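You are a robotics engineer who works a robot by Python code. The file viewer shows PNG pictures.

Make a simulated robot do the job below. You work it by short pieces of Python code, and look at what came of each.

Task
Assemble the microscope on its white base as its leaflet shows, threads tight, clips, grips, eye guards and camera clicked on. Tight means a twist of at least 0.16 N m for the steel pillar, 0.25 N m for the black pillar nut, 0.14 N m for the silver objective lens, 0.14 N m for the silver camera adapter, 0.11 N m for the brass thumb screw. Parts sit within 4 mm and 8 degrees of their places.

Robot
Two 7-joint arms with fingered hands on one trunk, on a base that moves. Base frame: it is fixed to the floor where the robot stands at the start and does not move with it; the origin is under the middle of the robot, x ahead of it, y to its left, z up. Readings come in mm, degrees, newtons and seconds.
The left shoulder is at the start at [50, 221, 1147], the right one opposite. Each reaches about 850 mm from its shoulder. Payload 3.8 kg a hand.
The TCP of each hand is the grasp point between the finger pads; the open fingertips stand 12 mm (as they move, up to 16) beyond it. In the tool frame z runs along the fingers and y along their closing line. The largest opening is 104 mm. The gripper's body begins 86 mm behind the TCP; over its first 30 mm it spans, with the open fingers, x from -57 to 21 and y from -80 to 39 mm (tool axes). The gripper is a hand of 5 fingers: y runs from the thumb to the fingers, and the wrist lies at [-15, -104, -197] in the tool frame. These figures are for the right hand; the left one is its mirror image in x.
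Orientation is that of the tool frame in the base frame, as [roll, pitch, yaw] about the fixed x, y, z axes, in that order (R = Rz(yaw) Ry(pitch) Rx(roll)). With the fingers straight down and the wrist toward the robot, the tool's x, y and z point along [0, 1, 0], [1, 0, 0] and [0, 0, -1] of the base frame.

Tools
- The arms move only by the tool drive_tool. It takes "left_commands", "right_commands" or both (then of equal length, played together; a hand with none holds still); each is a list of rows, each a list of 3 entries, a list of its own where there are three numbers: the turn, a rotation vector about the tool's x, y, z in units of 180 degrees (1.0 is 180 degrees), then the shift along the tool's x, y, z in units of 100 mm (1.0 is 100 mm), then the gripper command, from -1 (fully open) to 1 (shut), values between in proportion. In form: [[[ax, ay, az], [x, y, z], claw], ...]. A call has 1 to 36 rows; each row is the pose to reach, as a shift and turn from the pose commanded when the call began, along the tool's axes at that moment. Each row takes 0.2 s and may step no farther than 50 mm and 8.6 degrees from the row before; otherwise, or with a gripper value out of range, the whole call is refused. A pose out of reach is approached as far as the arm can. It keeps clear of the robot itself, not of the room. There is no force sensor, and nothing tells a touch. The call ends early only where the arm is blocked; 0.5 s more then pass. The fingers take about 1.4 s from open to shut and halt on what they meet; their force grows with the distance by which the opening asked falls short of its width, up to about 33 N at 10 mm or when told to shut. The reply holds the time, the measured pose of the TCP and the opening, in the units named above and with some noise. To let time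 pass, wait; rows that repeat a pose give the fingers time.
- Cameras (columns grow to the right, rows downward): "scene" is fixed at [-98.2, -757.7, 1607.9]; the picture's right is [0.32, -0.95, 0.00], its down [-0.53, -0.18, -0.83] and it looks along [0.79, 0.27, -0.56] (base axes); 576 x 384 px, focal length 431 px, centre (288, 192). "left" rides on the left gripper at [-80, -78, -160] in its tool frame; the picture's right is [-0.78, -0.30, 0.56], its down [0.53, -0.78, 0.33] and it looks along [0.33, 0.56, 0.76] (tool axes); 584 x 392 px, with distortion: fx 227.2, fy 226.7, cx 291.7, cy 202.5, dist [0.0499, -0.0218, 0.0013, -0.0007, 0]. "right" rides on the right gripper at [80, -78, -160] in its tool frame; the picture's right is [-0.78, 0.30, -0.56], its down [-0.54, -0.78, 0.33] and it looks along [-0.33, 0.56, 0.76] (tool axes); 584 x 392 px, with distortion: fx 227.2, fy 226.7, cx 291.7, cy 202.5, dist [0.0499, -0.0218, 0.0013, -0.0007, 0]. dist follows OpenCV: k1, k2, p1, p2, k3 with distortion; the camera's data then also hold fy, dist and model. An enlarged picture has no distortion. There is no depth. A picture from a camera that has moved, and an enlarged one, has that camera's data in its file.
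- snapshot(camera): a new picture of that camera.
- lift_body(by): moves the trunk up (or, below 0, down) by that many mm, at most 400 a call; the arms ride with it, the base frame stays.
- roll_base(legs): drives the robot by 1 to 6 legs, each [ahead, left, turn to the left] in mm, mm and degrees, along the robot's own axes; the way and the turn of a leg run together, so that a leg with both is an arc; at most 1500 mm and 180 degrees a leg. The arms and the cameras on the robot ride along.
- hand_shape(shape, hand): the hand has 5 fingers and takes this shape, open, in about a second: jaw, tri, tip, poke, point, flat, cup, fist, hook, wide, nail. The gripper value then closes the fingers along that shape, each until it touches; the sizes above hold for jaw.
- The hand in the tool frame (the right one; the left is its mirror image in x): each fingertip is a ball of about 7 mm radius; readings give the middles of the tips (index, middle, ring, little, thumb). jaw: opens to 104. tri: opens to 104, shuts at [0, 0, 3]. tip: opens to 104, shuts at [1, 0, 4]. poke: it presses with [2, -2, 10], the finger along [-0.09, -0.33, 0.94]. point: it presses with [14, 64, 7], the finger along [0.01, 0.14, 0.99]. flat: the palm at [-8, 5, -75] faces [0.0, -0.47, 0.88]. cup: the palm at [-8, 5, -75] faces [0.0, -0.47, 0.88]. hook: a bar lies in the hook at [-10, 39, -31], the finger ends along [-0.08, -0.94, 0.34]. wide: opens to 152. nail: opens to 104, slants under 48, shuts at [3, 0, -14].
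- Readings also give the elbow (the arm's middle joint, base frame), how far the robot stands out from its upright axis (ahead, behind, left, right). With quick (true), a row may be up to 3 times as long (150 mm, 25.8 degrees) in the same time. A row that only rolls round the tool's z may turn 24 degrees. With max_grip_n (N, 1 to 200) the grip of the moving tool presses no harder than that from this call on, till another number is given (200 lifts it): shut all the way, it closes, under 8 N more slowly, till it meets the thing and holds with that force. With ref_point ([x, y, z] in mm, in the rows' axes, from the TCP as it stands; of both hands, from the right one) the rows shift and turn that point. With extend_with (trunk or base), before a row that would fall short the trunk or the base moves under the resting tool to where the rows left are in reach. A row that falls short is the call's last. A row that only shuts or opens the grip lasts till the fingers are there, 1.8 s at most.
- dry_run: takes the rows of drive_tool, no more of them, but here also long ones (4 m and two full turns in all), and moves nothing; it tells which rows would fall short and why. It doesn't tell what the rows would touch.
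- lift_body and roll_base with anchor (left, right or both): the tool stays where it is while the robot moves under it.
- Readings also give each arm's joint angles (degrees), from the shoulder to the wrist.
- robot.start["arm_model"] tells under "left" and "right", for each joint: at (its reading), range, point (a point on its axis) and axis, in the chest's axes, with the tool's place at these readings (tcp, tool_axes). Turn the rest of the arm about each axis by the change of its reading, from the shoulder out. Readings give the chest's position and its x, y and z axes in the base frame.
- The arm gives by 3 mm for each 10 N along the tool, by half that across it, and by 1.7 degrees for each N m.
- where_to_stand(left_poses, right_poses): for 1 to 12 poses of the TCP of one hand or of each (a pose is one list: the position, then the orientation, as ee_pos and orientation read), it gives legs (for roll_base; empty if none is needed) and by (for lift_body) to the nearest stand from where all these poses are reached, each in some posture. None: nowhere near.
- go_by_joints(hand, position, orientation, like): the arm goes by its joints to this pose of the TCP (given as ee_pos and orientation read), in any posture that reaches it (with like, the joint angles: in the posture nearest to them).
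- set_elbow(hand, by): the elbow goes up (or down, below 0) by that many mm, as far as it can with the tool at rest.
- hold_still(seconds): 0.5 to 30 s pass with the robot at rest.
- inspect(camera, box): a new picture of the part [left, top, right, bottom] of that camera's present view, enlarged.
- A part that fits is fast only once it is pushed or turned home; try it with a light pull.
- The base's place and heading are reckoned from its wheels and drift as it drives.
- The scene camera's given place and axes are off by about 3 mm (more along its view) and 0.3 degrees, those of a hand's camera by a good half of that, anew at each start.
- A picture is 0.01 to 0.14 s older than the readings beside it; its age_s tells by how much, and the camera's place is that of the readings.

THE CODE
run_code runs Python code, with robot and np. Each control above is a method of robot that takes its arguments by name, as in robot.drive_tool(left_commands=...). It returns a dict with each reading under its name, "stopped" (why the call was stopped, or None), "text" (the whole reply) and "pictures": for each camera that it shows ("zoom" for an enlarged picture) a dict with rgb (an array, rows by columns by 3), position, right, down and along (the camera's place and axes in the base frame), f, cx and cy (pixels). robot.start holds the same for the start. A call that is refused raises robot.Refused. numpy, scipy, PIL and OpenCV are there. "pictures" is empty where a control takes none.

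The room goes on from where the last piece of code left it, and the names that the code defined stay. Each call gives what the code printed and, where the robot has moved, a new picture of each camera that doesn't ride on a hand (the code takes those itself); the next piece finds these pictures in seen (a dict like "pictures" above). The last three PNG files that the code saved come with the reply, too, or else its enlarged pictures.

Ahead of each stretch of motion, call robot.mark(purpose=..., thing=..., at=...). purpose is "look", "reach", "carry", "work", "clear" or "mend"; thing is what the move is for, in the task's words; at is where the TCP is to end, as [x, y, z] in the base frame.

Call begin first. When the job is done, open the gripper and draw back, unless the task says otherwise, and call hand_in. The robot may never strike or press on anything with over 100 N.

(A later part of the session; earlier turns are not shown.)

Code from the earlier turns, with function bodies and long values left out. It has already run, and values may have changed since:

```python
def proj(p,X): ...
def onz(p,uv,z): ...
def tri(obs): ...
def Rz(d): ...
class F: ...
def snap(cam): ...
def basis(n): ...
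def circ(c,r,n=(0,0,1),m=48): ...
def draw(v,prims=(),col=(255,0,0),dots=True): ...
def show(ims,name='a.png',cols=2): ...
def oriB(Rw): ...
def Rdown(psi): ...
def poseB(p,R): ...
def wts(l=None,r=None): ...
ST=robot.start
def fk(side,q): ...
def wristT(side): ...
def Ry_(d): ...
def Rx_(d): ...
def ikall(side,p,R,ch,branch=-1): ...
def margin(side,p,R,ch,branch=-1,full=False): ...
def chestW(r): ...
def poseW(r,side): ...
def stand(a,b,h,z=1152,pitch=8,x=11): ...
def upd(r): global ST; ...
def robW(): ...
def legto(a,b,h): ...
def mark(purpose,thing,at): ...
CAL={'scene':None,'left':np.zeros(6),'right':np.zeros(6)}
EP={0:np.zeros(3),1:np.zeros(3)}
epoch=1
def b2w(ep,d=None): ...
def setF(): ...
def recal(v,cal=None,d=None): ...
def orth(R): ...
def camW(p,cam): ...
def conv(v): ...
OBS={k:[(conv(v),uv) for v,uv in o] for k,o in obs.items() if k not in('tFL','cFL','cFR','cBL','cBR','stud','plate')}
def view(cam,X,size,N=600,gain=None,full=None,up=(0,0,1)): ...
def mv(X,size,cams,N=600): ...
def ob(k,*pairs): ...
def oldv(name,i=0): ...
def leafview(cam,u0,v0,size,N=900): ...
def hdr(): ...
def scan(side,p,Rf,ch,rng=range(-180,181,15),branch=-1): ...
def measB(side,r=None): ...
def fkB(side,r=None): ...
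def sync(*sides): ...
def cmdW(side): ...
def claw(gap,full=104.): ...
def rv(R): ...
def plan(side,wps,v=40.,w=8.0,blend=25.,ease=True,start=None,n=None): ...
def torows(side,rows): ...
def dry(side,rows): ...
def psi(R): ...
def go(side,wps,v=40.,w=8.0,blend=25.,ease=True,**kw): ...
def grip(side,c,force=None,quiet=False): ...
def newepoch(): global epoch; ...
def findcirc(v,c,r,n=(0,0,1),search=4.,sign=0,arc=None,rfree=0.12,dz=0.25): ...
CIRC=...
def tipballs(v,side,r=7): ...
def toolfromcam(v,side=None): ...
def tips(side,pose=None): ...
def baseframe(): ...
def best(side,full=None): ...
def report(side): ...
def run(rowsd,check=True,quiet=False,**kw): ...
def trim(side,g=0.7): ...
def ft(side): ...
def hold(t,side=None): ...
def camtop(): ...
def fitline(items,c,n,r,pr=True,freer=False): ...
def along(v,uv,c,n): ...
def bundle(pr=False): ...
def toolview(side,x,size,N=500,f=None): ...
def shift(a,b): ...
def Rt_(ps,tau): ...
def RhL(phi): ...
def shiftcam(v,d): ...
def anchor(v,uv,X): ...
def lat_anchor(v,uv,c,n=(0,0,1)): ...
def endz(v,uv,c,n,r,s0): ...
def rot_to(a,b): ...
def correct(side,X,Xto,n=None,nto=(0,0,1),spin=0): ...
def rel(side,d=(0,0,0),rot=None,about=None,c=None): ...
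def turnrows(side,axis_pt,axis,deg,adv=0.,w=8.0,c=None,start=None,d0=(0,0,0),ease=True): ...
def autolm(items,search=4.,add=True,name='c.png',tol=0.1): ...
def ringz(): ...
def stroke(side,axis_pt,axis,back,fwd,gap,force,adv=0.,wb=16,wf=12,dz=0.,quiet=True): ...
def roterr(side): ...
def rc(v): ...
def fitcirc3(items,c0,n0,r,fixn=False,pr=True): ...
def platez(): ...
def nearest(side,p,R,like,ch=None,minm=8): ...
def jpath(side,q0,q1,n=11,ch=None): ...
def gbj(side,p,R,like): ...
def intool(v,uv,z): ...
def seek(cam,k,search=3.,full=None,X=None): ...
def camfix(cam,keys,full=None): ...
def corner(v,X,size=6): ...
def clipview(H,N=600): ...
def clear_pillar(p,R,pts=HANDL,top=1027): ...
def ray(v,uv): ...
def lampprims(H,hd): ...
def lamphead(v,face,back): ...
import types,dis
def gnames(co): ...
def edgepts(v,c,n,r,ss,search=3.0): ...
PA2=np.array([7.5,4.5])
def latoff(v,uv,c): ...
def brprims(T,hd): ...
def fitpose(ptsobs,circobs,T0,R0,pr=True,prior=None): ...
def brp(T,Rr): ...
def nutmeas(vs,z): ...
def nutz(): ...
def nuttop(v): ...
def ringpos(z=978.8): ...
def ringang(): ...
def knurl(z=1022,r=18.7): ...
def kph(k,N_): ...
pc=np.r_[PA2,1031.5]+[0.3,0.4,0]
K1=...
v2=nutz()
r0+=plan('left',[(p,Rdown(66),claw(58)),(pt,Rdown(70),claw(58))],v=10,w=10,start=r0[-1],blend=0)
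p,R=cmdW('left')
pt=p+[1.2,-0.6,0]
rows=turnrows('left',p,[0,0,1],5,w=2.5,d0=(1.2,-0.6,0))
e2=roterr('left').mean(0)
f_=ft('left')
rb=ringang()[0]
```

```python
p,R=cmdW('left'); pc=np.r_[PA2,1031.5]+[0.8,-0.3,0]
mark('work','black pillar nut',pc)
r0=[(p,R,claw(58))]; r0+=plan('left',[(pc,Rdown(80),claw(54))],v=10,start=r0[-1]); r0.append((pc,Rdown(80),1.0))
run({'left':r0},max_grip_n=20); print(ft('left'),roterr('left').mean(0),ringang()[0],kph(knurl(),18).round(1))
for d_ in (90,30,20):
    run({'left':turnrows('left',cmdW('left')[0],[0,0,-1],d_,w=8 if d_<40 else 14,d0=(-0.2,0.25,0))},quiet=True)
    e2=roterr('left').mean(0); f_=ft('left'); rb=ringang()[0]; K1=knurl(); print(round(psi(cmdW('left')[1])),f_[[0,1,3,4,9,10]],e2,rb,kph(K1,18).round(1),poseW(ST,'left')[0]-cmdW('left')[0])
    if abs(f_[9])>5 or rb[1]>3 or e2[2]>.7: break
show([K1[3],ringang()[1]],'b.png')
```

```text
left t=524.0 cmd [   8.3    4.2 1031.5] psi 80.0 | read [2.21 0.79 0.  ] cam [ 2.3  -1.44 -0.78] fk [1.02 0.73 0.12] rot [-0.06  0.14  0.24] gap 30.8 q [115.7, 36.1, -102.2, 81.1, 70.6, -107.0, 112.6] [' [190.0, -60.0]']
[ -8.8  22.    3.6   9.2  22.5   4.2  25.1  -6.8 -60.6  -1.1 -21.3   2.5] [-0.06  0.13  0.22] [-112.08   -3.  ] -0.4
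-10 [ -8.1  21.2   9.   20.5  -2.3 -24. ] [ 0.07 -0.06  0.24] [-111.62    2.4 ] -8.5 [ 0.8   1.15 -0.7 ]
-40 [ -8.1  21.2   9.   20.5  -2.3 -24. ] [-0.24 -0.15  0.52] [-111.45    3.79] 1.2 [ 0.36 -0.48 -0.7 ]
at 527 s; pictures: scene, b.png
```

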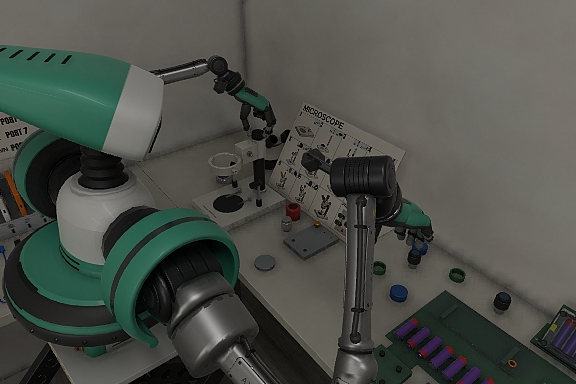

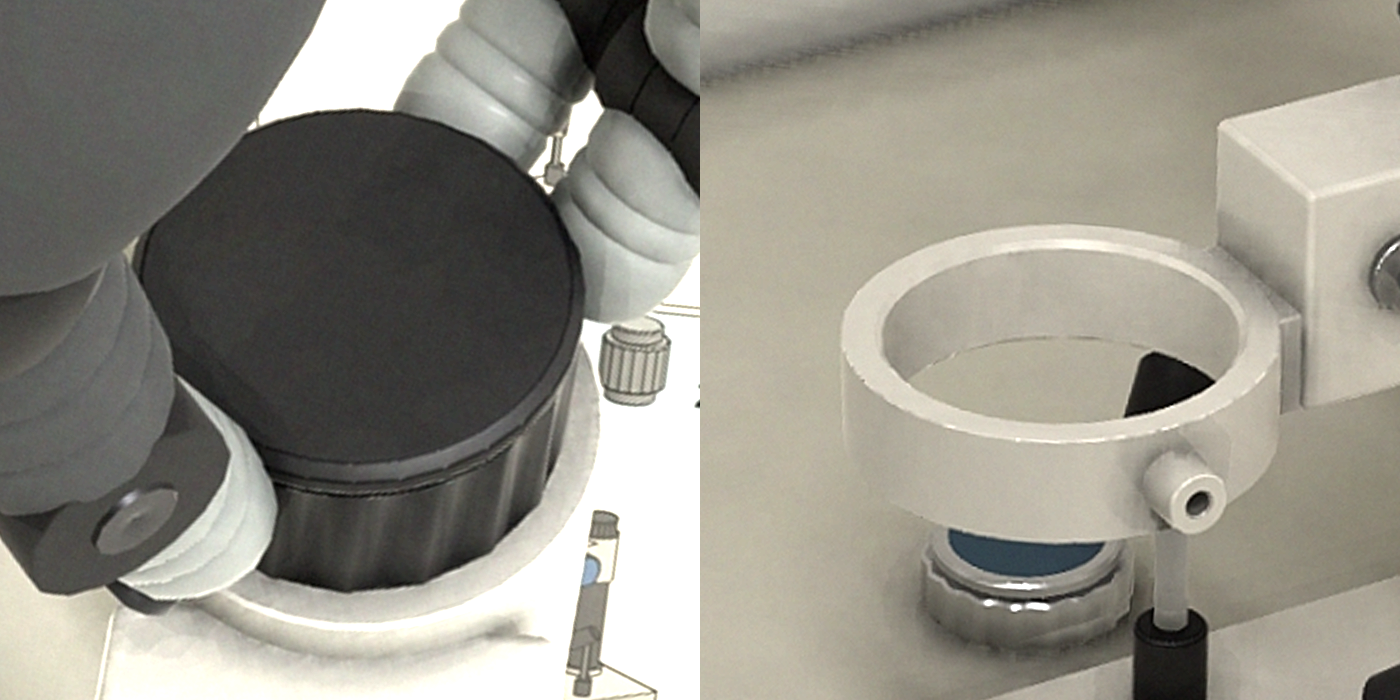

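```python
for d_ in (26,10):
    run({'left':turnrows('left',cmdW('left')[0],[0,0,-1],d_,w=8)},quiet=True,max_grip_n=24)
    e2=roterr('left').mean(0); f_=ft('left'); rb=ringang()[0]; K1=knurl(); print(round(psi(cmdW('left')[1])),f_[[0,1,3,4,9,10]],e2,rb,kph(K1,18).round(1),poseW(ST,'left')[0]-cmdW('left')[0])
    if abs(f_[9])>5 or e2[2]>.8: break
show([K1[3],ringang()[1]],'b.png')
```

```text
-66 [ -9.9  20.4   8.5  20.1  -3.  -22.7] [-0.12 -0.05  0.85] [-111.35    4.73] -2.0 [0.61 0.76 0.5 ]
at 529 s; pictures: scene, b.png
```

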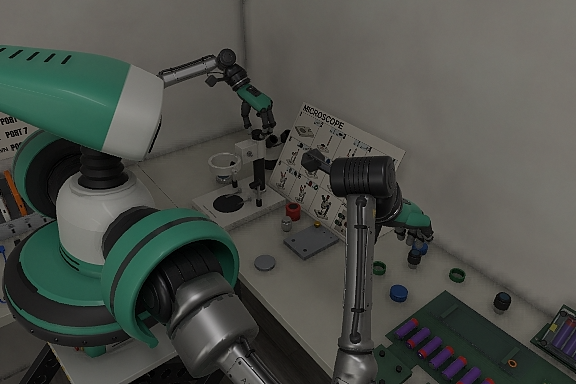

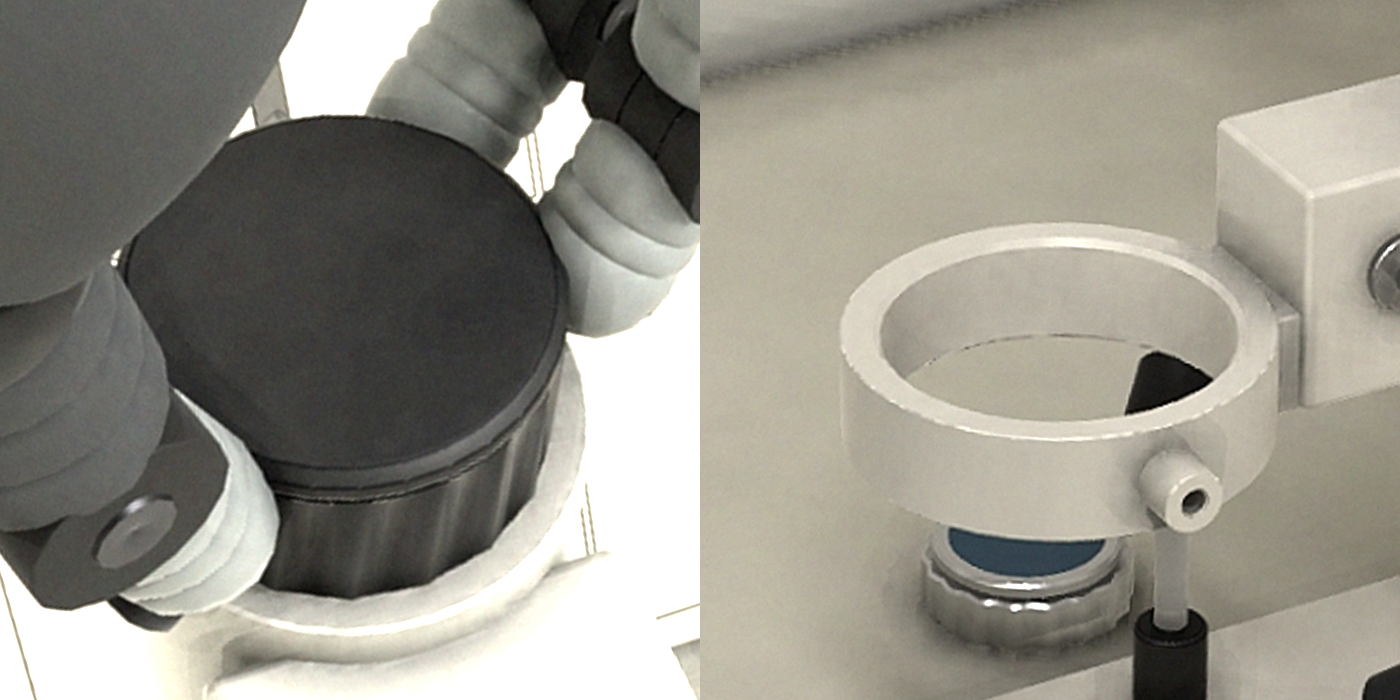

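```python
run({'left':turnrows('left',cmdW('left')[0],[0,0,-1],8,w=5)},quiet=True)
e2=roterr('left').mean(0); K1=knurl(); print(ft('left')[[0,1,3,4,9,10]],e2,ringang()[0],kph(K1,18).round(1))
p,R=cmdW('left')
mark('clear','black pillar nut',p+[0,0,40])
run({'left':[(p,R,claw(58))]}); print(roterr('left').mean(0),ringang()[0],kph(knurl(),18).round(1))
NUTPH=kph(knurl(),18)
FU={c:snap(c) for c in ['scene','left','right']}
vl=view('left',np.r_[PA2,969]+[-55,0,0],260,N=900,full=FU['left'])
print(findcirc(vl,[-112,4,979],47,search=4),findcirc(vl,[-112,3,828],47,search=4))
show([draw(vl,brp(np.r_[PA2,1015],Rz(180.3))+[circ([-112,3.5,828],47)]),view('right',[110,-530,820],330,N=900,full=FU['right'])],'b.png')
```

```text
[-10.5  20.5   8.1  21.4  -1.2 -22.6] [-0.48 -0.18  0.89] [-111.35    5.02] -0.7
left t=531.3 cmd [   7.9    4.7 1031.5] psi -74.0 | read [3.39 0.57 1.1 ] cam [ 1.34 -0.74 -0.12] fk [1.56 0.16 0.94] rot [-0.27  0.19  0.29] gap 58.2 q [103.8, 47.3, -85.6, 60.9, 123.0, -83.8, -64.7] [' [30.0, -210.0]']
[-0.25  0.2   0.28] [-111.41    4.41] 0.5
(array([-112.82,    4.41,  979.  ]), np.float64(47.356697555172794), 0.32095415961810314) (array([-113.71,    4.02,  828.  ]), np.float64(47.17967852326048), 0.18807577238103365)
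at 531 s; pictures: scene, b.png
```

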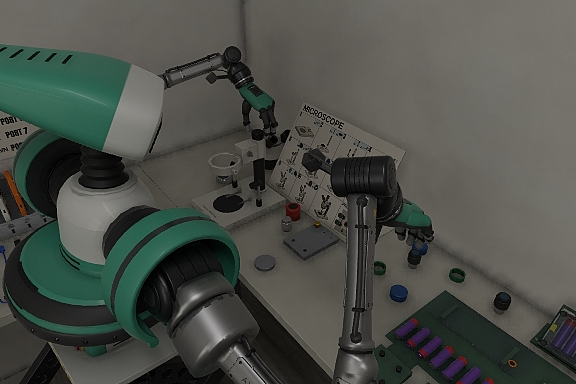

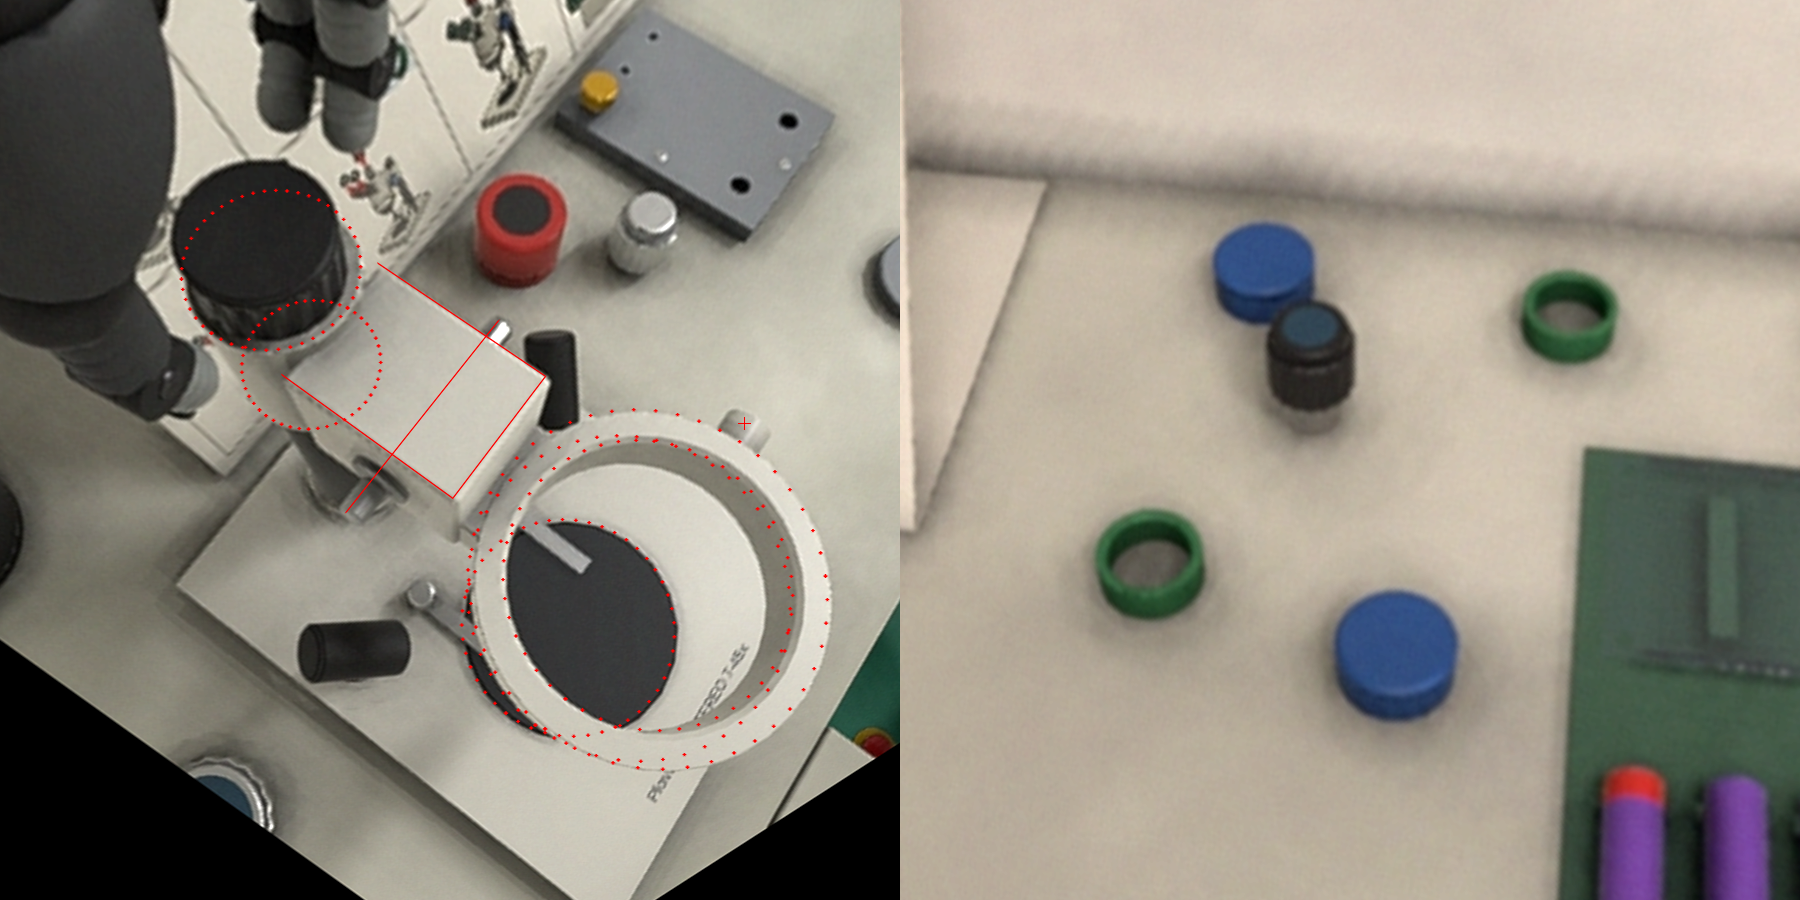

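```python
show([np.clip(FU[c]['rgb']*1.8,0,255).astype(np.uint8) for c in ['scene','left','right']]+[np.clip(robot.inspect(camera='right',box=[0,200,290,392])['pictures']['zoom']['rgb']*1.8,0,255).astype(np.uint8)],'a.png',2)
print(robW(), ST['stands out'], robot.start['text'][-900:])
def wts_(L=None,R_=None):
    kw={}
    if L: kw['left_poses']=[poseB(*x) for x in L]
    if R_: kw['right_poses']=[poseB(*x) for x in R_]
    return robot.where_to_stand(**kw)['text']
print(wts_([(np.array([30,-556,815.]),Rt_(-60,-15)),(np.array([-39,38,986.]),Rt_(0,75)),(np.array([153,150,915.]),Rdown(10))],[(np.array([203,-483,815.]),Rt_(0,15)),(np.array([-39,-30,986.]),Rt_(0,-75)),(np.array([180,-733,840.]),Rt_(-20,0))]))
```

```text
[-552.24 -316.1     5.81] [659.0, 381.0, 475.0, 575.0] ee_pos: [551.3, 17.3, 1122.6]
left_orientation: [-180.0, 0.0, 90.0]
left_finger_gap: 103.8
left_shape: jaw
left_fingertips: [[-5.6, 57.6, 2.8], [11.2, 59.2, 3.7], [27.5, 60.6, 0.3], [43.1, 57.8, -18.9], [0.2, -59.3, 1.1]]
left_joint angles: [90.1, 15.2, -50.9, 92.6, 45.0, -109.5, 53.8]
left_elbow: [338.5, 279.7, 1123.9]
right_ee_pos: [328.9, -373.3, 1133.4]
right_orientation: [179.9, 0.1, 90.1]
right_finger_gap: 103.6
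right_shape: jaw
right_fingertips: [[6.3, 57.9, 2.5], [-11.4, 58.4, 4.0], [-28.5, 59.2, 0.0], [-43.5, 56.5, -18.6], [0.1, -58.8, 1.6]]
right_joint angles: [-2.6, 71.5, 61.7, 133.1, 89.3, -107.5, 27.7]
right_elbow: [52.6, -507.9, 1078.1]
trunk travel left (down, up): [-225.0, 231.0]
robot x, y, heading: [0.3, 0.3, -0.1]
stands out: [628.0, 366.0, 349.0, 576.0]
chest position: [10.9, -0.6, 1152.6]
chest axes: [[0.99, 0.0, -0.1411], [0.0, 1.0, 0.0001], [0.1411, -0.0001, 0.99]]
legs: [[150.0, -75.0, 0.0]]
by: -100.0
at 531 s; pictures: scene, a.png
```

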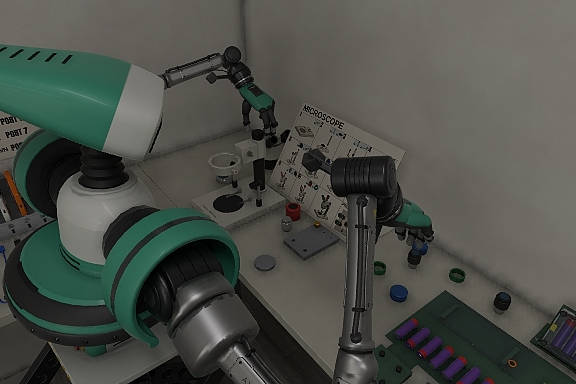

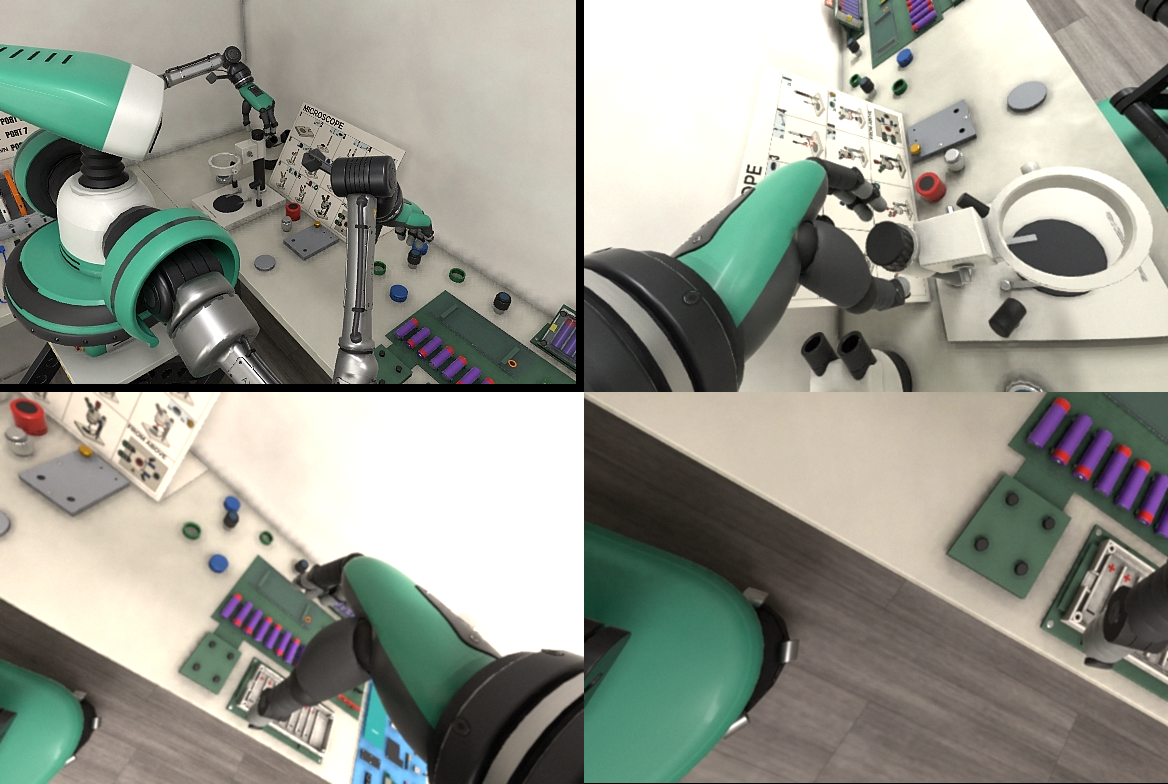

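```python
fr=FU['right']
a0,b0,h0=robW()
for z in (150,250,350):
    print(z,[ (Rz(-h0)@(onz(fr,uv,z)-[a0,b0,0]))[:2].round() for uv in [(2,268),(40,283),(68,300),(84,330),(75,360),(45,388)]])
fl=FU['left']
for z in (250,350): print('L',z,[(Rz(-h0)@(onz(fl,uv,z)-[a0,b0,0]))[:2].round() for uv in [(513,103),(525,98),(583,150)]])
def Rtube(roll,side='right'):
    z=np.array([np.cos(np.radians(45)),0,-np.sin(np.radians(45))]); y=np.array([0,1.,0]); x=np.cross(y,z)
    return np.c_[x,y,z]@Rz(roll)
TASK={'k1L':('left',[30,-556,815],[Rt_(s,-15) for s in(-90,-75,-60,-45,-30)]),
 'k1R':('right',[30,-556,815],[Rt_(s,15) for s in(-30,0,30)]),
 'k2R':('right',[203,-483,815],[Rt_(s,15) for s in(-30,-15,0,15,30)]),
 'shL':('left',[-39,38,986],[Rt_(0,75)]),'shR':('right',[-39,-30,986],[Rt_(0,-75)]),'shRL':('left',[-39,-30,986],[Rt_(0,-75)]),
 'head':('left',[153,150,912],[Rdown(0)]),'head2':('left',[-112,4,1100],[Rdown(-90)]),
 'eye2':('right',[180,-733,840],[Rt_(s,0) for s in(-45,-30,-15,0,15)]),'g2':('right',[196,-608,812],[Rt_(s,0) for s in(-30,-15,0,15)]),
 'tubeL':('right',[-215,35,1105],[Rtube(r) for r in(-60,-30,0,30,60,90)]),'tubeR':('right',[-215,-27,1105],[Rtube(r) for r in(-60,-30,0,30,60,90)]),
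 'screwR':('right',[-112,-75,967],[Rt_(0,-90)]),'adL':('left',[-100,4,1100],[Rdown(0)]),'camL':('left',[-100,4,1160],[Rdown(0)])}
for st in [(-552,-316,5.8,1152),(-500,-370,5.8,1152),(-490,-370,0,1152),(-480,-380,5,1152),(-490,-350,-5,1152),(-490,-370,5,1100)]:
    ch=stand(*st); print(st,' '.join(f"{k}:{max(margin(s,np.array(p,float),R_,ch) for R_ in Rs_):.0f}" for k,(s,p,Rs_) in TASK.items()))
```

```text
150 [array([227.,  63.]), array([226., -47.]), array([ 209., -145.]), array([ 146., -243.]), array([  66., -274.]), array([ -18., -249.])]
250 [array([229.,  32.]), array([228., -68.]), array([ 212., -158.]), array([ 155., -247.]), array([  82., -276.]), array([   5., -253.])]
350 [array([231.,   1.]), array([230., -90.]), array([ 216., -171.]), array([ 164., -251.]), array([  98., -277.]), array([  29., -256.])]
L 250 [array([  80., -265.]), array([  47., -263.]), array([ 33., -16.])]
L 350 [array([ 124., -202.]), array([  95., -201.]), array([83., 21.])]
(-552, -316, 5.8, 1152) k1L:-99 k1R:40 k2R:46 shL:33 shR:27 shRL:11 head:-99 head2:24 eye2:43 g2:46 tubeL:4 tubeR:16 screwR:26 adL:26 camL:32
(-500, -370, 5.8, 1152) k1L:16 k1R:29 k2R:56 shL:32 shR:27 shRL:7 head:35 head2:22 eye2:64 g2:60 tubeL:-9 tubeR:3 screwR:25 adL:21 camL:28
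(-490, -370, 0, 1152) k1L:26 k1R:32 k2R:42 shL:31 shR:21 shRL:6 head:51 head2:21 eye2:63 g2:60 tubeL:-15 tubeR:-2 screwR:21 adL:16 camL:23
(-480, -380, 5, 1152) k1L:21 k1R:26 k2R:57 shL:32 shR:24 shRL:7 head:45 head2:21 eye2:65 g2:60 tubeL:-13 tubeR:-1 screwR:23 adL:18 camL:25
(-490, -350, -5, 1152) k1L:29 k1R:36 k2R:34 shL:30 shR:19 shRL:4 head:62 head2:22 eye2:59 g2:52 tubeL:-14 tubeR:-2 screwR:21 adL:11 camL:19
(-490, -370, 5, 1100) k1L:20 k1R:25 k2R:53 shL:25 shR:26 shRL:8 head:43 head2:17 eye2:58 g2:54 tubeL:-11 tubeR:1 screwR:25 adL:24 camL:33
at 531 s; pictures: none, as the robot has not moved
```

```python
p,R=cmdW('left')
mark('clear','black pillar nut',[-150,-270,1040])
go('left',[(p+[-5,-5,45],R,None),(np.array([-70,-120,1080.]),Rt_(-68,-8),claw(58)),(np.array([-150,-290,1020.]),Rt_(-58,-15),claw(58))],v=[22,38,40],blend=35)
leg=legto(-495,-365,1.0); print(leg)
mark('reach','blue grip',[30,-556,860])
r=upd(robot.roll_base(legs=[leg])); print(r['stopped'],r['text'][-420:])
newepoch(); print(robW()); report('left'); report('right')
FU={c:snap(c) for c in ['scene','left','right']}
show([np.clip(FU[c]['rgb']*1.5,0,255).astype(np.uint8) for c in ['scene','left','right']],'a.png',2)
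print(CIRC)
```

```text
left t=534.4 cmd [-150. -290. 1020.] psi -58.0 | read [2.48 1.08 1.5 ] cam [0.61 0.08 1.96] fk [2.15 2.05 2.91] rot [-0.24  0.25 -0.2 ] gap 58.2 q [115.9, 40.8, -94.3, 128.1, 76.1, -59.3, 26.5] [' [190.0, -140.0]']
[54.24557575234196, -52.23349917220146, -4.810700095785609]
None 9.2, 0.0], [-43.5, 56.5, -18.6], [0.1, -58.8, 1.6]]
right_joint angles: [-4.1, 71.0, 62.2, 133.4, 88.9, -106.8, 27.4]
right_elbow: [126.0, -777.2, 1078.3]
trunk travel left (down, up): [-228.0, 228.0]
robot x, y, heading: [358.5, -321.7, -32.7]
stands out: [453.0, 353.0, 442.0, 575.0]
chest position: [366.5, -327.4, 1155.1]
chest axes: [[0.8352, -0.5327, -0.1367], [0.5377, 0.8431, -0.0007], [0.1156, -0.0729, 0.9906]]
[-497.69 -361.49    0.91]
left t=536.0 cmd [ -92.82 -369.4  1021.7 ] psi -62.2 | read [0. 0. 0.] cam [ 1.21 -2.08 -0.52] fk [0.67 0.94 0.53] rot [ 0.   -0.02 -0.06] gap 58.2 q [116.0, 40.7, -94.3, 128.2, 75.9, -59.6, 27.0] []
right t=536.0 cmd [-161.19 -727.39 1132.5 ] psi 1.1 | read [0. 0. 0.] cam [ 1.34 -0.83  1.42] fk [-0.29 -0.24  0.42] rot [-0.08  0.04  0.02] gap 103.6 q [-4.1, 71.0, 62.2, 133.4, 88.9, -106.8, 27.4] []
{'eye1': (9.9, 0), 'eye2': (9.9, 0), 'cam': (15, 0), 'lens': (20, 0), 'lampL': (5.3, 1), 'lampR': (5.3, 1), 'clipL': (2.4, 1), 'clipR': (2.4, 1)}
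at 536 s; pictures: scene, a.png
```

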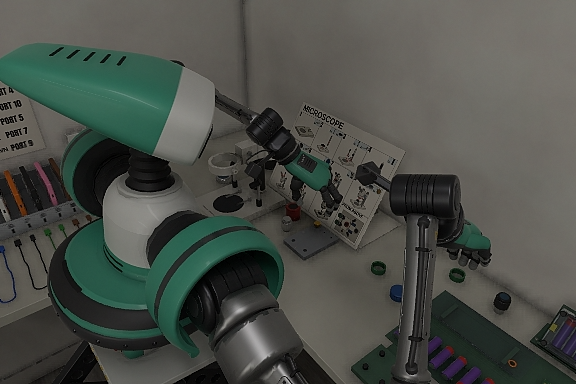

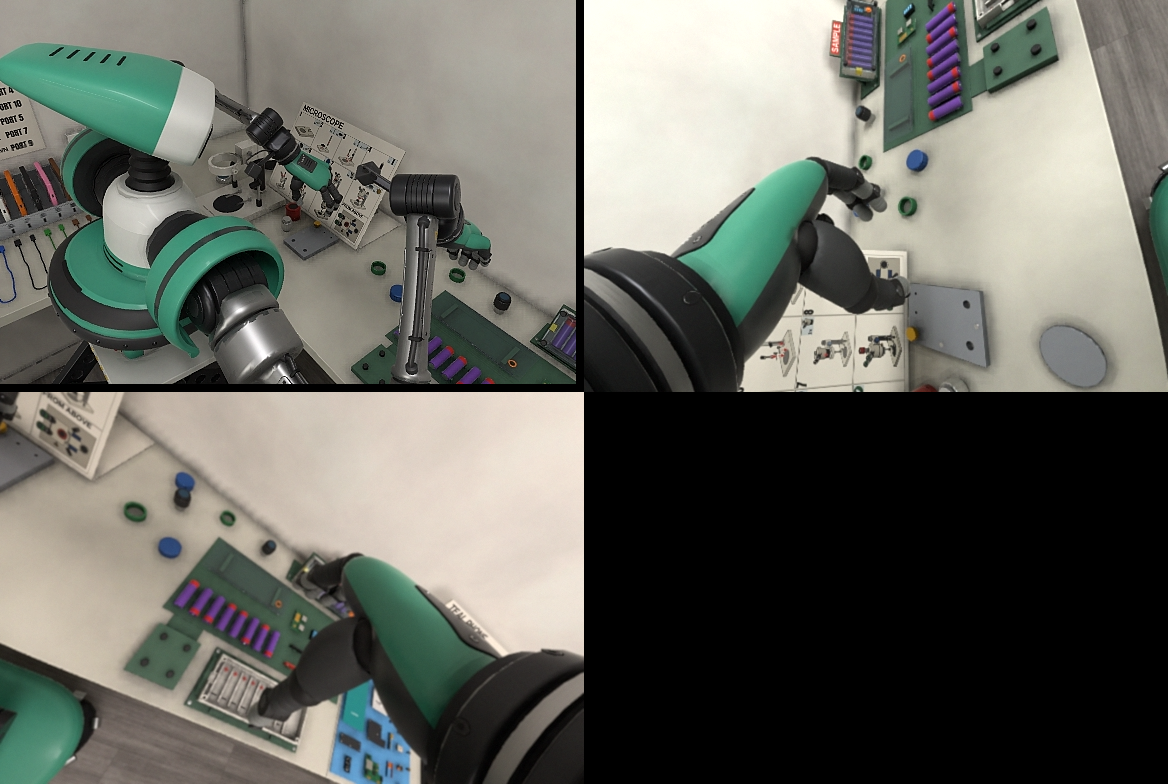

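```python
print(EP,epoch,{k:v for k,v in vars(F).items() if not k.startswith('_')} if hasattr(F,'__dict__') else F)
print({k:[(o[0]['cam'],o[0]['ep']) for o in v] for k,v in OBS.items()})
print(CAL)
dis.dis(setF)
LMs={'k1':([30.1,-556.2,819.5],20.8),'g1':([57.4,-466,817],18.8),'g2':([197.2,-607.2,817],18.8),'k2':([204.1,-482.6,819.5],20.8),'eye2':([181.2,-733,851.9],9.9),'eye1':([140.4,-512,851.6],9.9),'disc':([-162,-260,807],30),'brass':([37.3,-244.5,831],10)}
ims=[]
for c,ks in [('left',['k1','g1','eye2','brass']),('right',['k1','g1','eye2','eye1']),('scene',['k1','g1','eye2','brass'])]:
    for k_ in ks:
        v=view(c,LMs[k_][0],70,N=400,full=FU[c]); ims.append(draw(v,[circ(*LMs[k_])]))
show(ims,'b.png',4)
```

```text
{0: array([0., 0., 0.]), 1: array([-3.17, -1.08,  0.05]), 2: array([-3.89, -1.42,  0.11]), 3: array([-3.89, -1.42,  0.11])} 3 {'O': array([ 973.09, -296.14,    0.  ]), 'TH': np.float64(-33.61070009578561)}
{'port': [('scene', 0), ('right', 0)], 'tubeA': [('scene', 0), ('right', 0)], 'sleeve': [('scene', 0), ('left', 0)], 'nut': [('scene', 0), ('left', 0), ('right', 0)], 'lens': [('scene', 0), ('left', 0), ('right', 0), ('scene', 2), ('left', 2)], 'pin': [('scene', 0), ('right', 0), ('left', 1), ('right', 1), ('scene', 1), ('right', 2)], 'tFR': [('scene', 0), ('right', 0), ('right', 1), ('scene', 1)], 'brass': [('scene', 0), ('right', 0), ('left', 1), ('right', 1), ('left', 2), ('right', 2), ('left', 2), ('scene', 2), ('right', 2)], 'clipA': [('left', 1), ('right', 1), ('scene', 0), ('left', 2), ('right', 2), ('left', 2)], 'clipB': [('left', 1), ('right', 1), ('scene', 0), ('left', 2), ('right', 2), ('left', 2), ('scene', 2), ('right', 2)], 'clipAtip': [('left', 1), ('right', 1), ('scene', 0), ('left', 2), ('right', 2), ('left', 2), ('scene', 2), ('right',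 2)], 'clipBtip': [('left', 1), ('right', 1), ('scene', 0), ('left', 2), ('right', 2), ('left', 2)], 'eye1': [('left', 1), ('right', 1), ('scene', 1), ('scene', 0), ('left', 2), ('right', 2)], 'k2': [('left', 1), ('right', 1), ('scene', 1)], 'k1': [('left', 1), ('right', 1), ('scene', 1), ('right', 2)], 'g1': [('left', 1), ('right', 1), ('scene', 1), ('left', 2), ('right', 2)], 'g2': [('left', 1), ('right', 1), ('scene', 0)], 'tube': [('left', 1), ('right', 1), ('scene', 0), ('left', 2), ('right', 2)], 'blkA': [('right', 1), ('scene', 0)], 'lamp1top': [('left', 1), ('right', 1), ('scene', 1)], 'lamp2top': [('left', 1), ('right', 1), ('scene', 1)], 'eye2': [('left', 2), ('scene', 2)], 'blkB': [('left', 2), ('right', 2), ('scene', 0)], 'blkC': [('left', 2), ('right', 2), ('scene', 0)], 'blkD': [('left', 2), ('right', 2), ('scene', 0)], 'blkE': [('left', 2), ('right', 2), ('scene', 0)], 'shaftL': [('left', 2), ('right', 2), ('scene', 0)], 'old_cam': [('scene', 0), ('left', 0), ('right', 0), ('left', 1), ('scene', 1), ('scene', 2)], 'old_adapter': [('scene', 0), ('left', 0), ('right', 0), ('left', 1), ('right', 1), ('scene', 1)], 'old_pillartop': [('left', 1), ('scene', 0), ('left', 2), ('right', 2)], 'old2_cam': [('scene', 2), ('left', 2), ('scene', 2)], 'cam': [('left', 2), ('scene', 2)], 'o1_lampL': [('scene', 0), ('left', 0), ('right', 0), ('scene', 2), ('left', 2), ('left', 2)], 'o1_lampR': [('scene', 0), ('left', 0), ('right', 0), ('scene', 1), ('scene', 2), ('left', 2), ('left', 2), ('left', 2)], 'o1_clipL': [('scene', 0), ('left', 0), ('right', 0), ('scene', 2), ('left', 2), ('left', 2)], 'o1_clipR': [('scene', 0), ('left', 0), ('right', 0), ('scene', 1), ('scene', 2), ('left', 2), ('left', 2)], 'o1_ptip1': [('left', 2), ('left', 2), ('scene', 2)], 'o1_lampLh': [('scene',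 0), ('left', 0), ('right', 0)]}
{'scene': array([-2.77, -1.7 ,  4.32, -0.34,  0.21,  0.03]), 'left': array([-1.36,  1.06, -0.59, -0.15, -0.14, -0.07]), 'right': array([ 0.29,  0.85, -1.14,  0.03,  0.01, -0.13])}
  8           RESUME                   0

  9           LOAD_GLOBAL              1 (b2w + NULL)
              LOAD_GLOBAL              2 (epoch)
              CALL                     1
              UNPACK_SEQUENCE          2
              STORE_FAST_STORE_FAST    1 (R, t)
              LOAD_GLOBAL              4 (TH)
              LOAD_GLOBAL              6 (EP)
              LOAD_GLOBAL              2 (epoch)
              BINARY_SUBSCR
              LOAD_CONST               1 (2)
              BINARY_SUBSCR
              BINARY_OP               10 (-)
              LOAD_GLOBAL              8 (F)
              STORE_ATTR               2 (TH)
              LOAD_FAST                0 (R)
              LOAD_ATTR               10 (T)
              UNARY_NEGATIVE
              LOAD_FAST                1 (t)
              BINARY_OP                4 (@)
              LOAD_GLOBAL              8 (F)
              STORE_ATTR               6 (O)
              RETURN_CONST             0 (None)
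at 536 s; pictures: b.png
```

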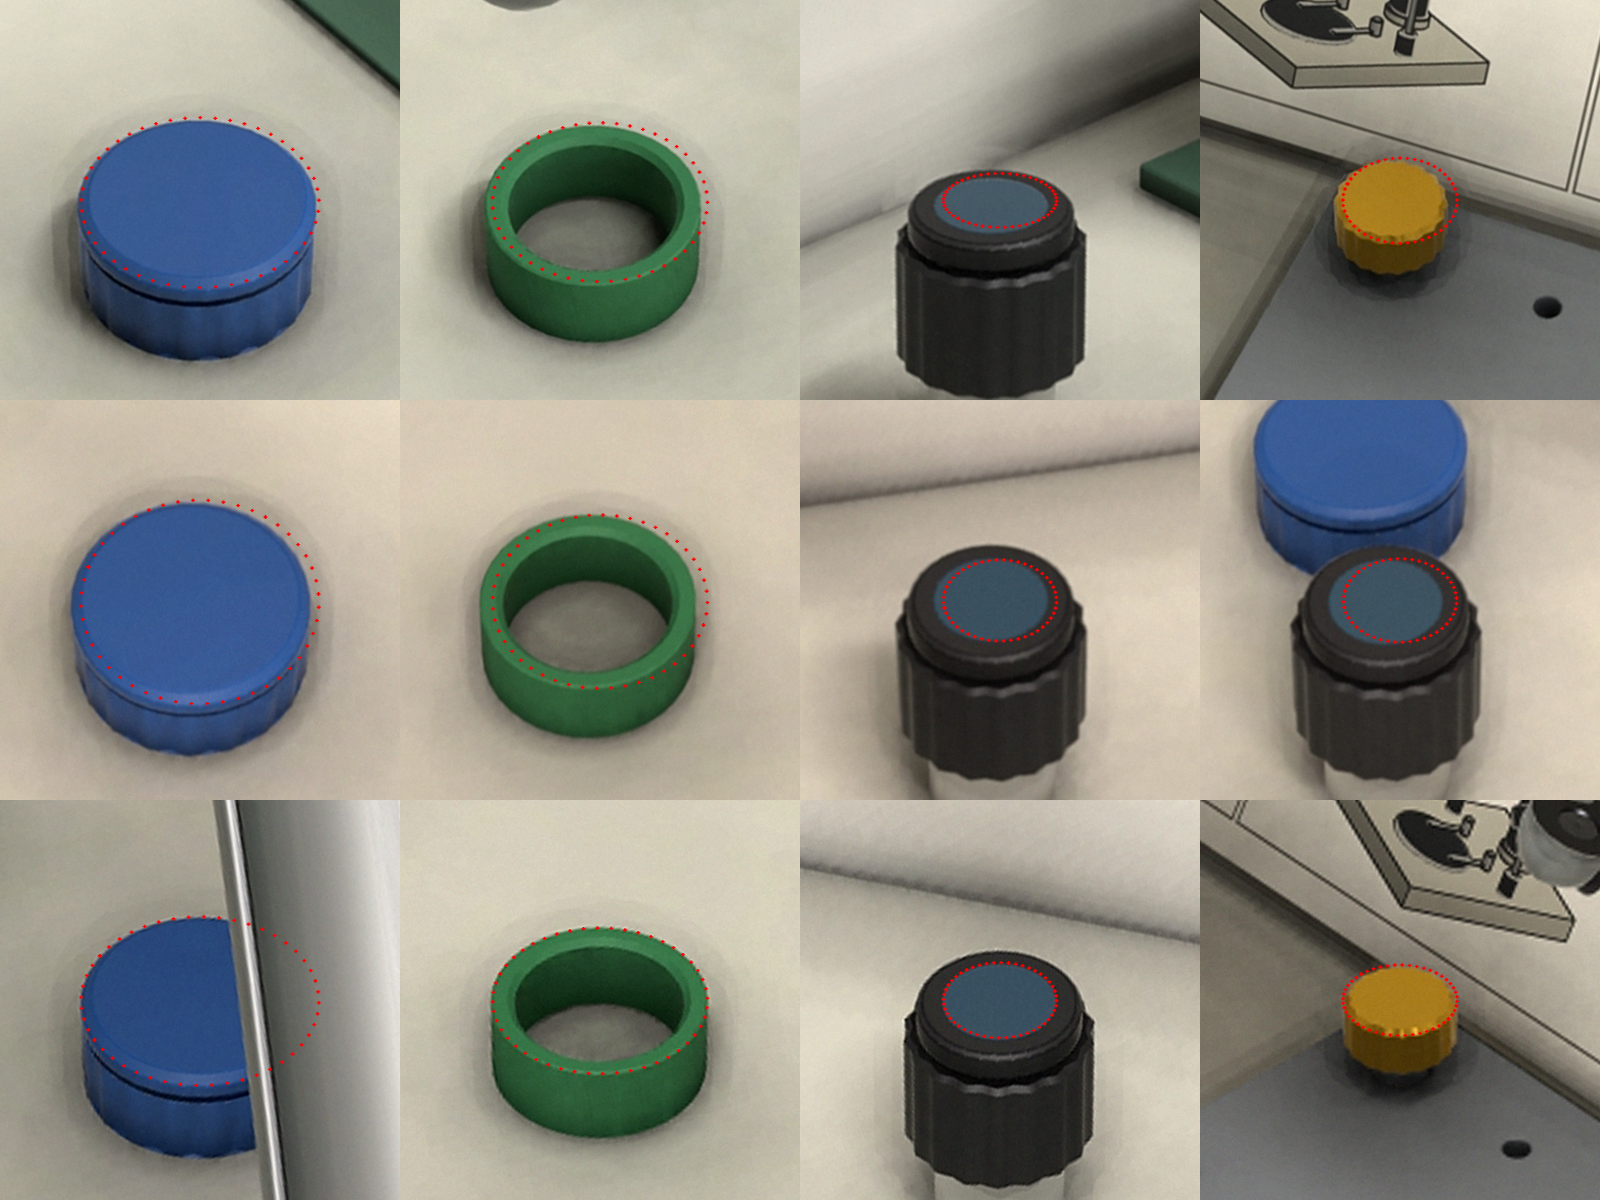

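```python
pa=snap('left')['position']; EP[3]=EP[3]+np.array([0,-1.5,0]); setF(); print(snap('left')['position']-pa)
K1p=np.array([30.1,-556.2,819.5]); RK=Rt_(-65,-15)
ch=chestW(ST)
print([ (s,round(margin('left',K1p-[0,0,5],Rt_(s,-15),ch))) for s in(-90,-80,-70,-60,-50,-40)])
gK=K1p-[0,0,4.5]; gK=gK-3.5*np.r_[RK[:2,2],0]; preK=gK-45*RK[:,2]
mark('reach','blue grip',preK)
go('left',[(preK+[-20,30,50],RK,claw(58)),(preK,RK,claw(58))],v=[40,25],blend=30)
FU={c:snap(c) for c in ['scene','left','right']}
vs=mv(K1p,120,['left','right','scene'],N=600)
print(findcirc(vs[0],K1p,20.8,search=3)); print(intool(vs[0],proj(vs[0],findcirc(vs[0],K1p,20.8,search=3)[0]),819.5))
show([draw(v,[circ(K1p,20.8)]) for v in vs],'b.png',3)
```

```text
[ 0.  -1.5  0. ]
[(-90, 22), (-80, 22), (-70, 21), (-60, 20), (-50, 17), (-40, 14)]
left t=538.4 cmd [  18.72 -561.51  858.47] psi -65.0 | read [ 1.93 -0.54 -1.17] cam [ 1.6  -0.75 -1.37] fk [ 1.06 -1.55 -0.44] rot [-0.21  0.23 -0.06] gap 58.2 q [93.4, -2.5, -101.7, 74.0, 62.8, -45.2, 19.1] [' [50.0, -80.0]']
(array([  29.47, -557.13,  819.5 ]), np.float64(20.61217816957), 0.1142791547070719)
(array([  27.87, -556.38,  820.87]), array([  29.47, -557.13,  819.5 ]))
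at 538 s; pictures: scene, b.png
```

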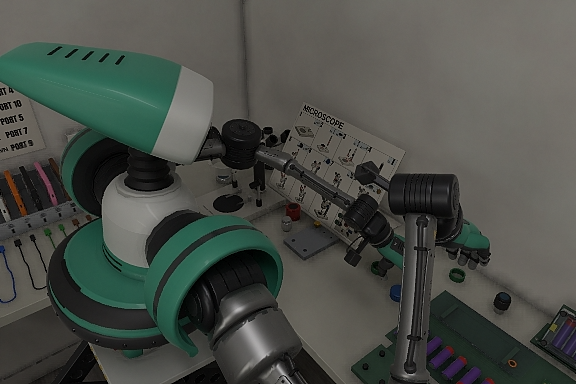

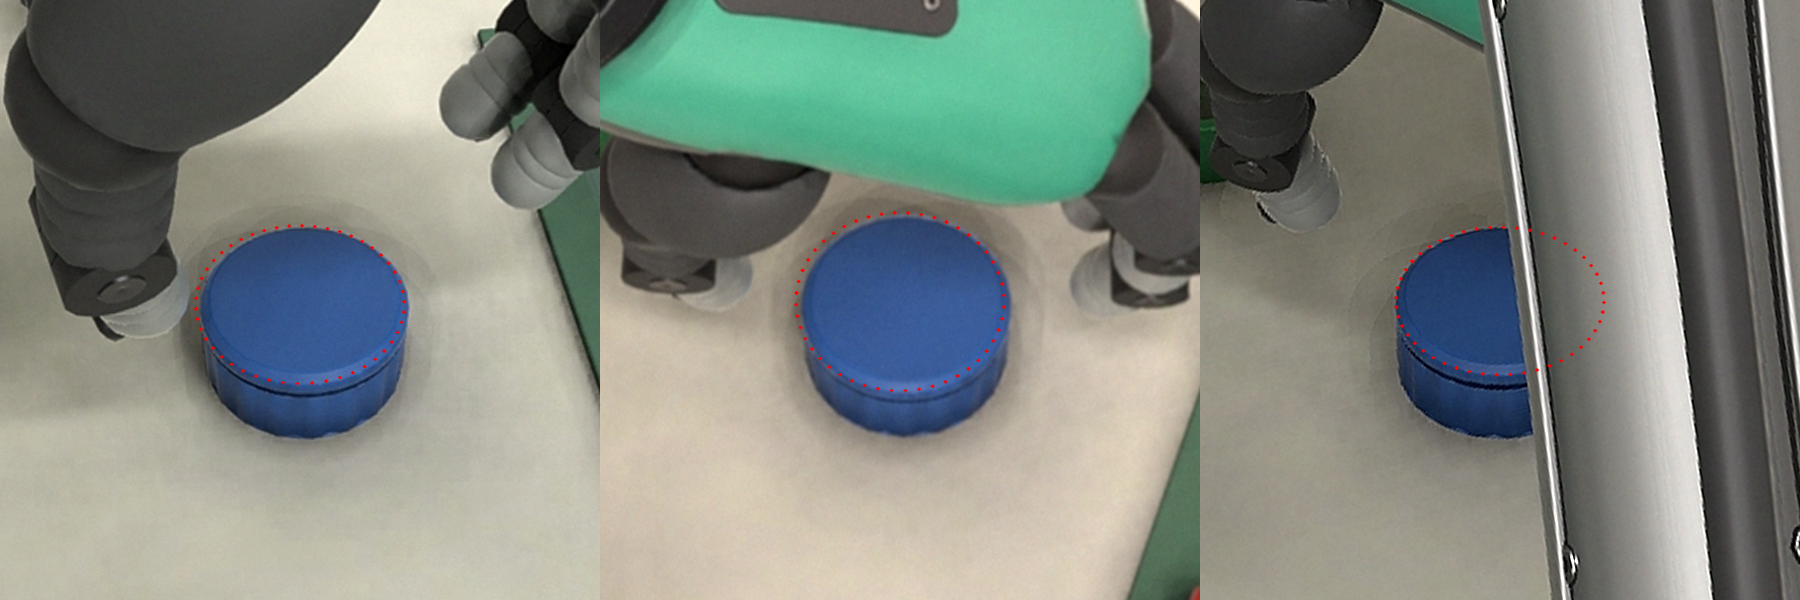

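```python
gK=np.array([28.5,-556.4,816.0])-3.5*np.r_[RK[:2,2],0]
mark('reach','blue grip',gK)
go('left',[(gK,RK,claw(56))],v=18)
grip('left',1,15); print(ft('left'))
mark('carry','blue grip',[-39,60,990])
go('left',[(gK+[-4,4,35],RK,None)],v=16); print(ft('left'))
FU={c:snap(c) for c in ['scene','left','right']}
Kc=K1p+[-4.5,3.2,35]
vs=mv(Kc,90,['left','right','scene'],N=650)
show([draw(v,[circ(Kc,20.8),circ(Kc-[0,0,18],20.5)]) for v in vs],'b.png',3)
```

```text
left t=539.7 cmd [  27.68 -556.78  816.  ] psi -65.0 | read [ 3.33 -0.06  0.3 ] cam [ 1.79 -1.25  0.64] fk [ 2.54 -1.35  0.91] rot [-0.28  0.22  0.06] gap 56.7 q [81.0, -2.3, -93.1, 69.2, 53.1, -47.4, 11.9] [' [50.0, -80.0]']
left t=541.4 cmd [  27.68 -556.78  816.  ] psi -65.0 | read [ 3.38 -0.14  0.1 ] cam [ 1.74 -1.32  0.48] fk [ 2.5  -1.81  1.77] rot [-0.28  0.21  0.06] gap 34.3 q [81.1, -2.3, -93.1, 69.3, 53.1, -47.4, 12.0] [' [50.0, -80.0]']
[ -9.4  23.    3.8   9.3  22.7   4.4  25.   -7.7 -60.2  -0.8 -25.8   3.4]
left t=542.5 cmd [  23.68 -552.78  851.  ] psi -65.0 | read [ 1.12 -0.86  0.9 ] cam [ 1.46 -1.3  -0.58] fk [ 1.59 -1.09  0.69] rot [-0.31  0.17 -0.  ] gap 33.0 q [83.7, 0.0, -90.9, 74.6, 54.1, -51.4, 13.0] [' [60.0, -80.0]']
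[ -9.5  21.9   3.3   9.3  22.7   4.4  24.8  -5.4 -64.9  -0.2 -25.7   3.5]
at 543 s; pictures: scene, b.png
```

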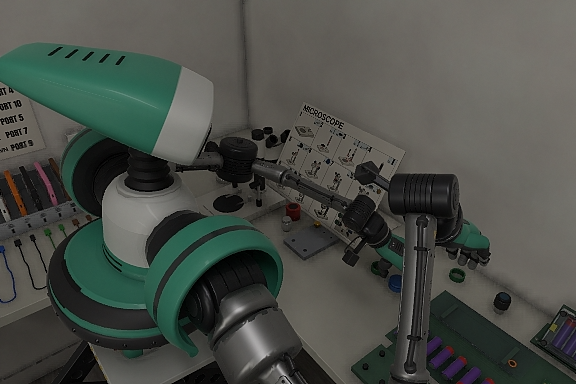

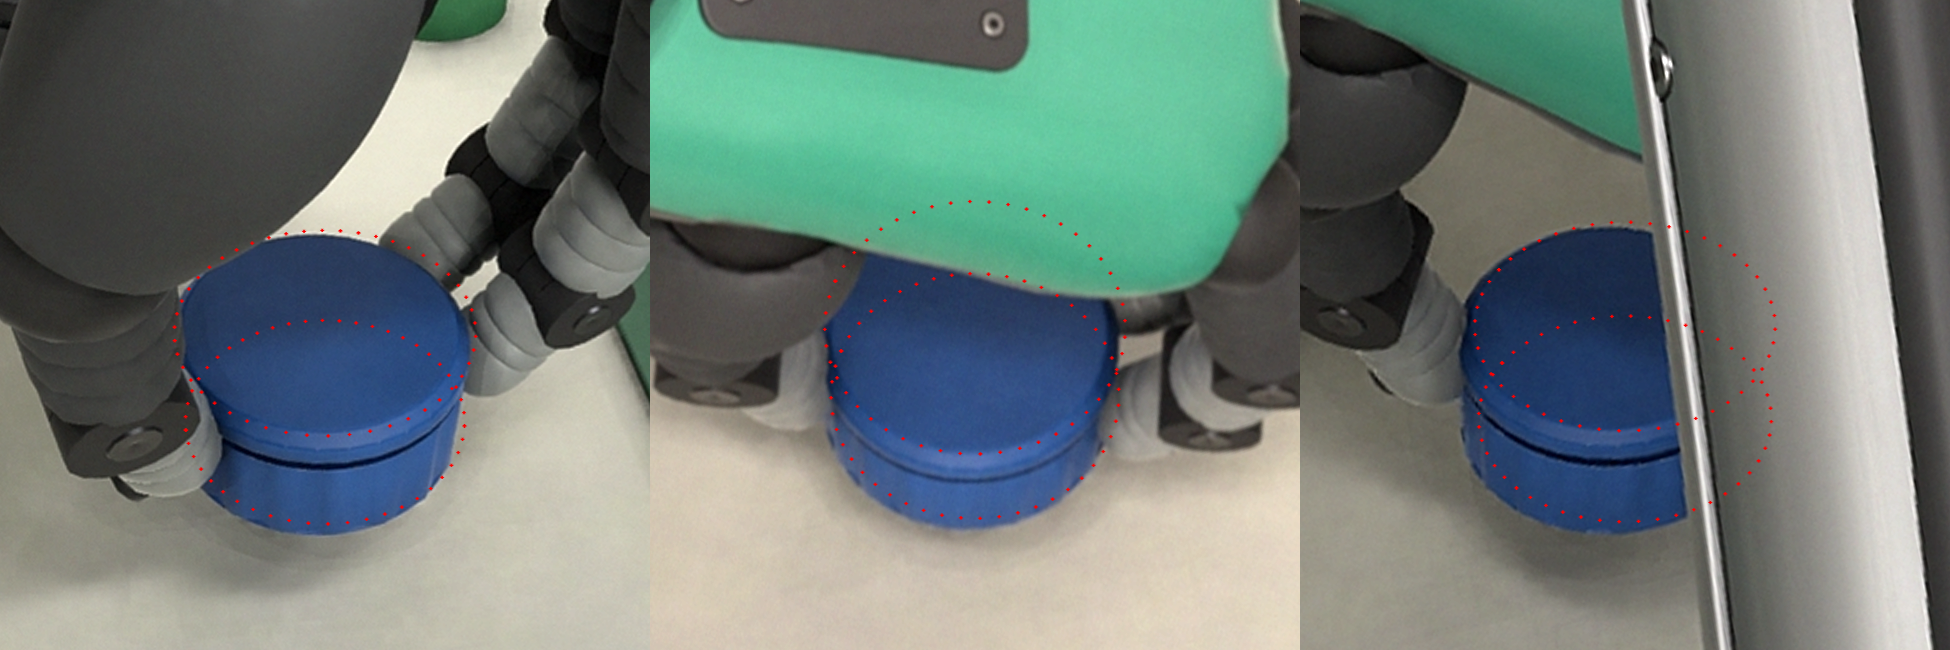

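```python
cL=findcirc(vs[0],Kc,20.6,search=4); cR=findcirc(vs[1],Kc,20.6,search=4); cS=findcirc(vs[2],Kc,20.6,search=4); print(cL,cR,cS)
KT=tri([(v,proj(v,c[0])) for v,c in zip(vs,(cL,cR,cS))]); print(KT)
vw=[view('right',[225,-520,810],220,N=800,full=FU['right']),view('scene',[225,-650,810],220,N=800,full=FU['scene'])]
show([draw(v,[np.array([[a,-760,801.5],[a,-400,801.5]]) for a in(235,255)]+[circ([204.1,-482.6,819.5],20.8)]) for v in vw],'b.png',2)
ch=chestW(ST)
for tau in (15,20,25,30): print(tau,[(s,round(margin('right',np.array([204,-483,816.]),Rt_(s,tau),ch))) for s in(50,60,70,80,90,100)])
```

```text
(array([  22.68, -550.13,  854.5 ]), np.float64(23.022232765757668), 0.17964476698415968) (array([  21.03, -554.11,  854.5 ]), np.float64(20.34344229518607), 0.1862021079667294) (array([  22.28, -554.29,  854.5 ]), np.float64(23.253938072488506), 0.179300601206347)
(array([  25.44, -551.87,  850.22]), array([1.72, 1.94, 0.47]))
15 [(50, 46), (60, 44), (70, 40), (80, 32), (90, -99), (100, -99)]
20 [(50, 48), (60, 48), (70, 46), (80, 41), (90, 31), (100, -99)]
25 [(50, 49), (60, 51), (70, 50), (80, 48), (90, 42), (100, 26)]
30 [(50, 50), (60, 53), (70, 54), (80, 52), (90, 48), (100, 38)]
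at 543 s; pictures: b.png
```

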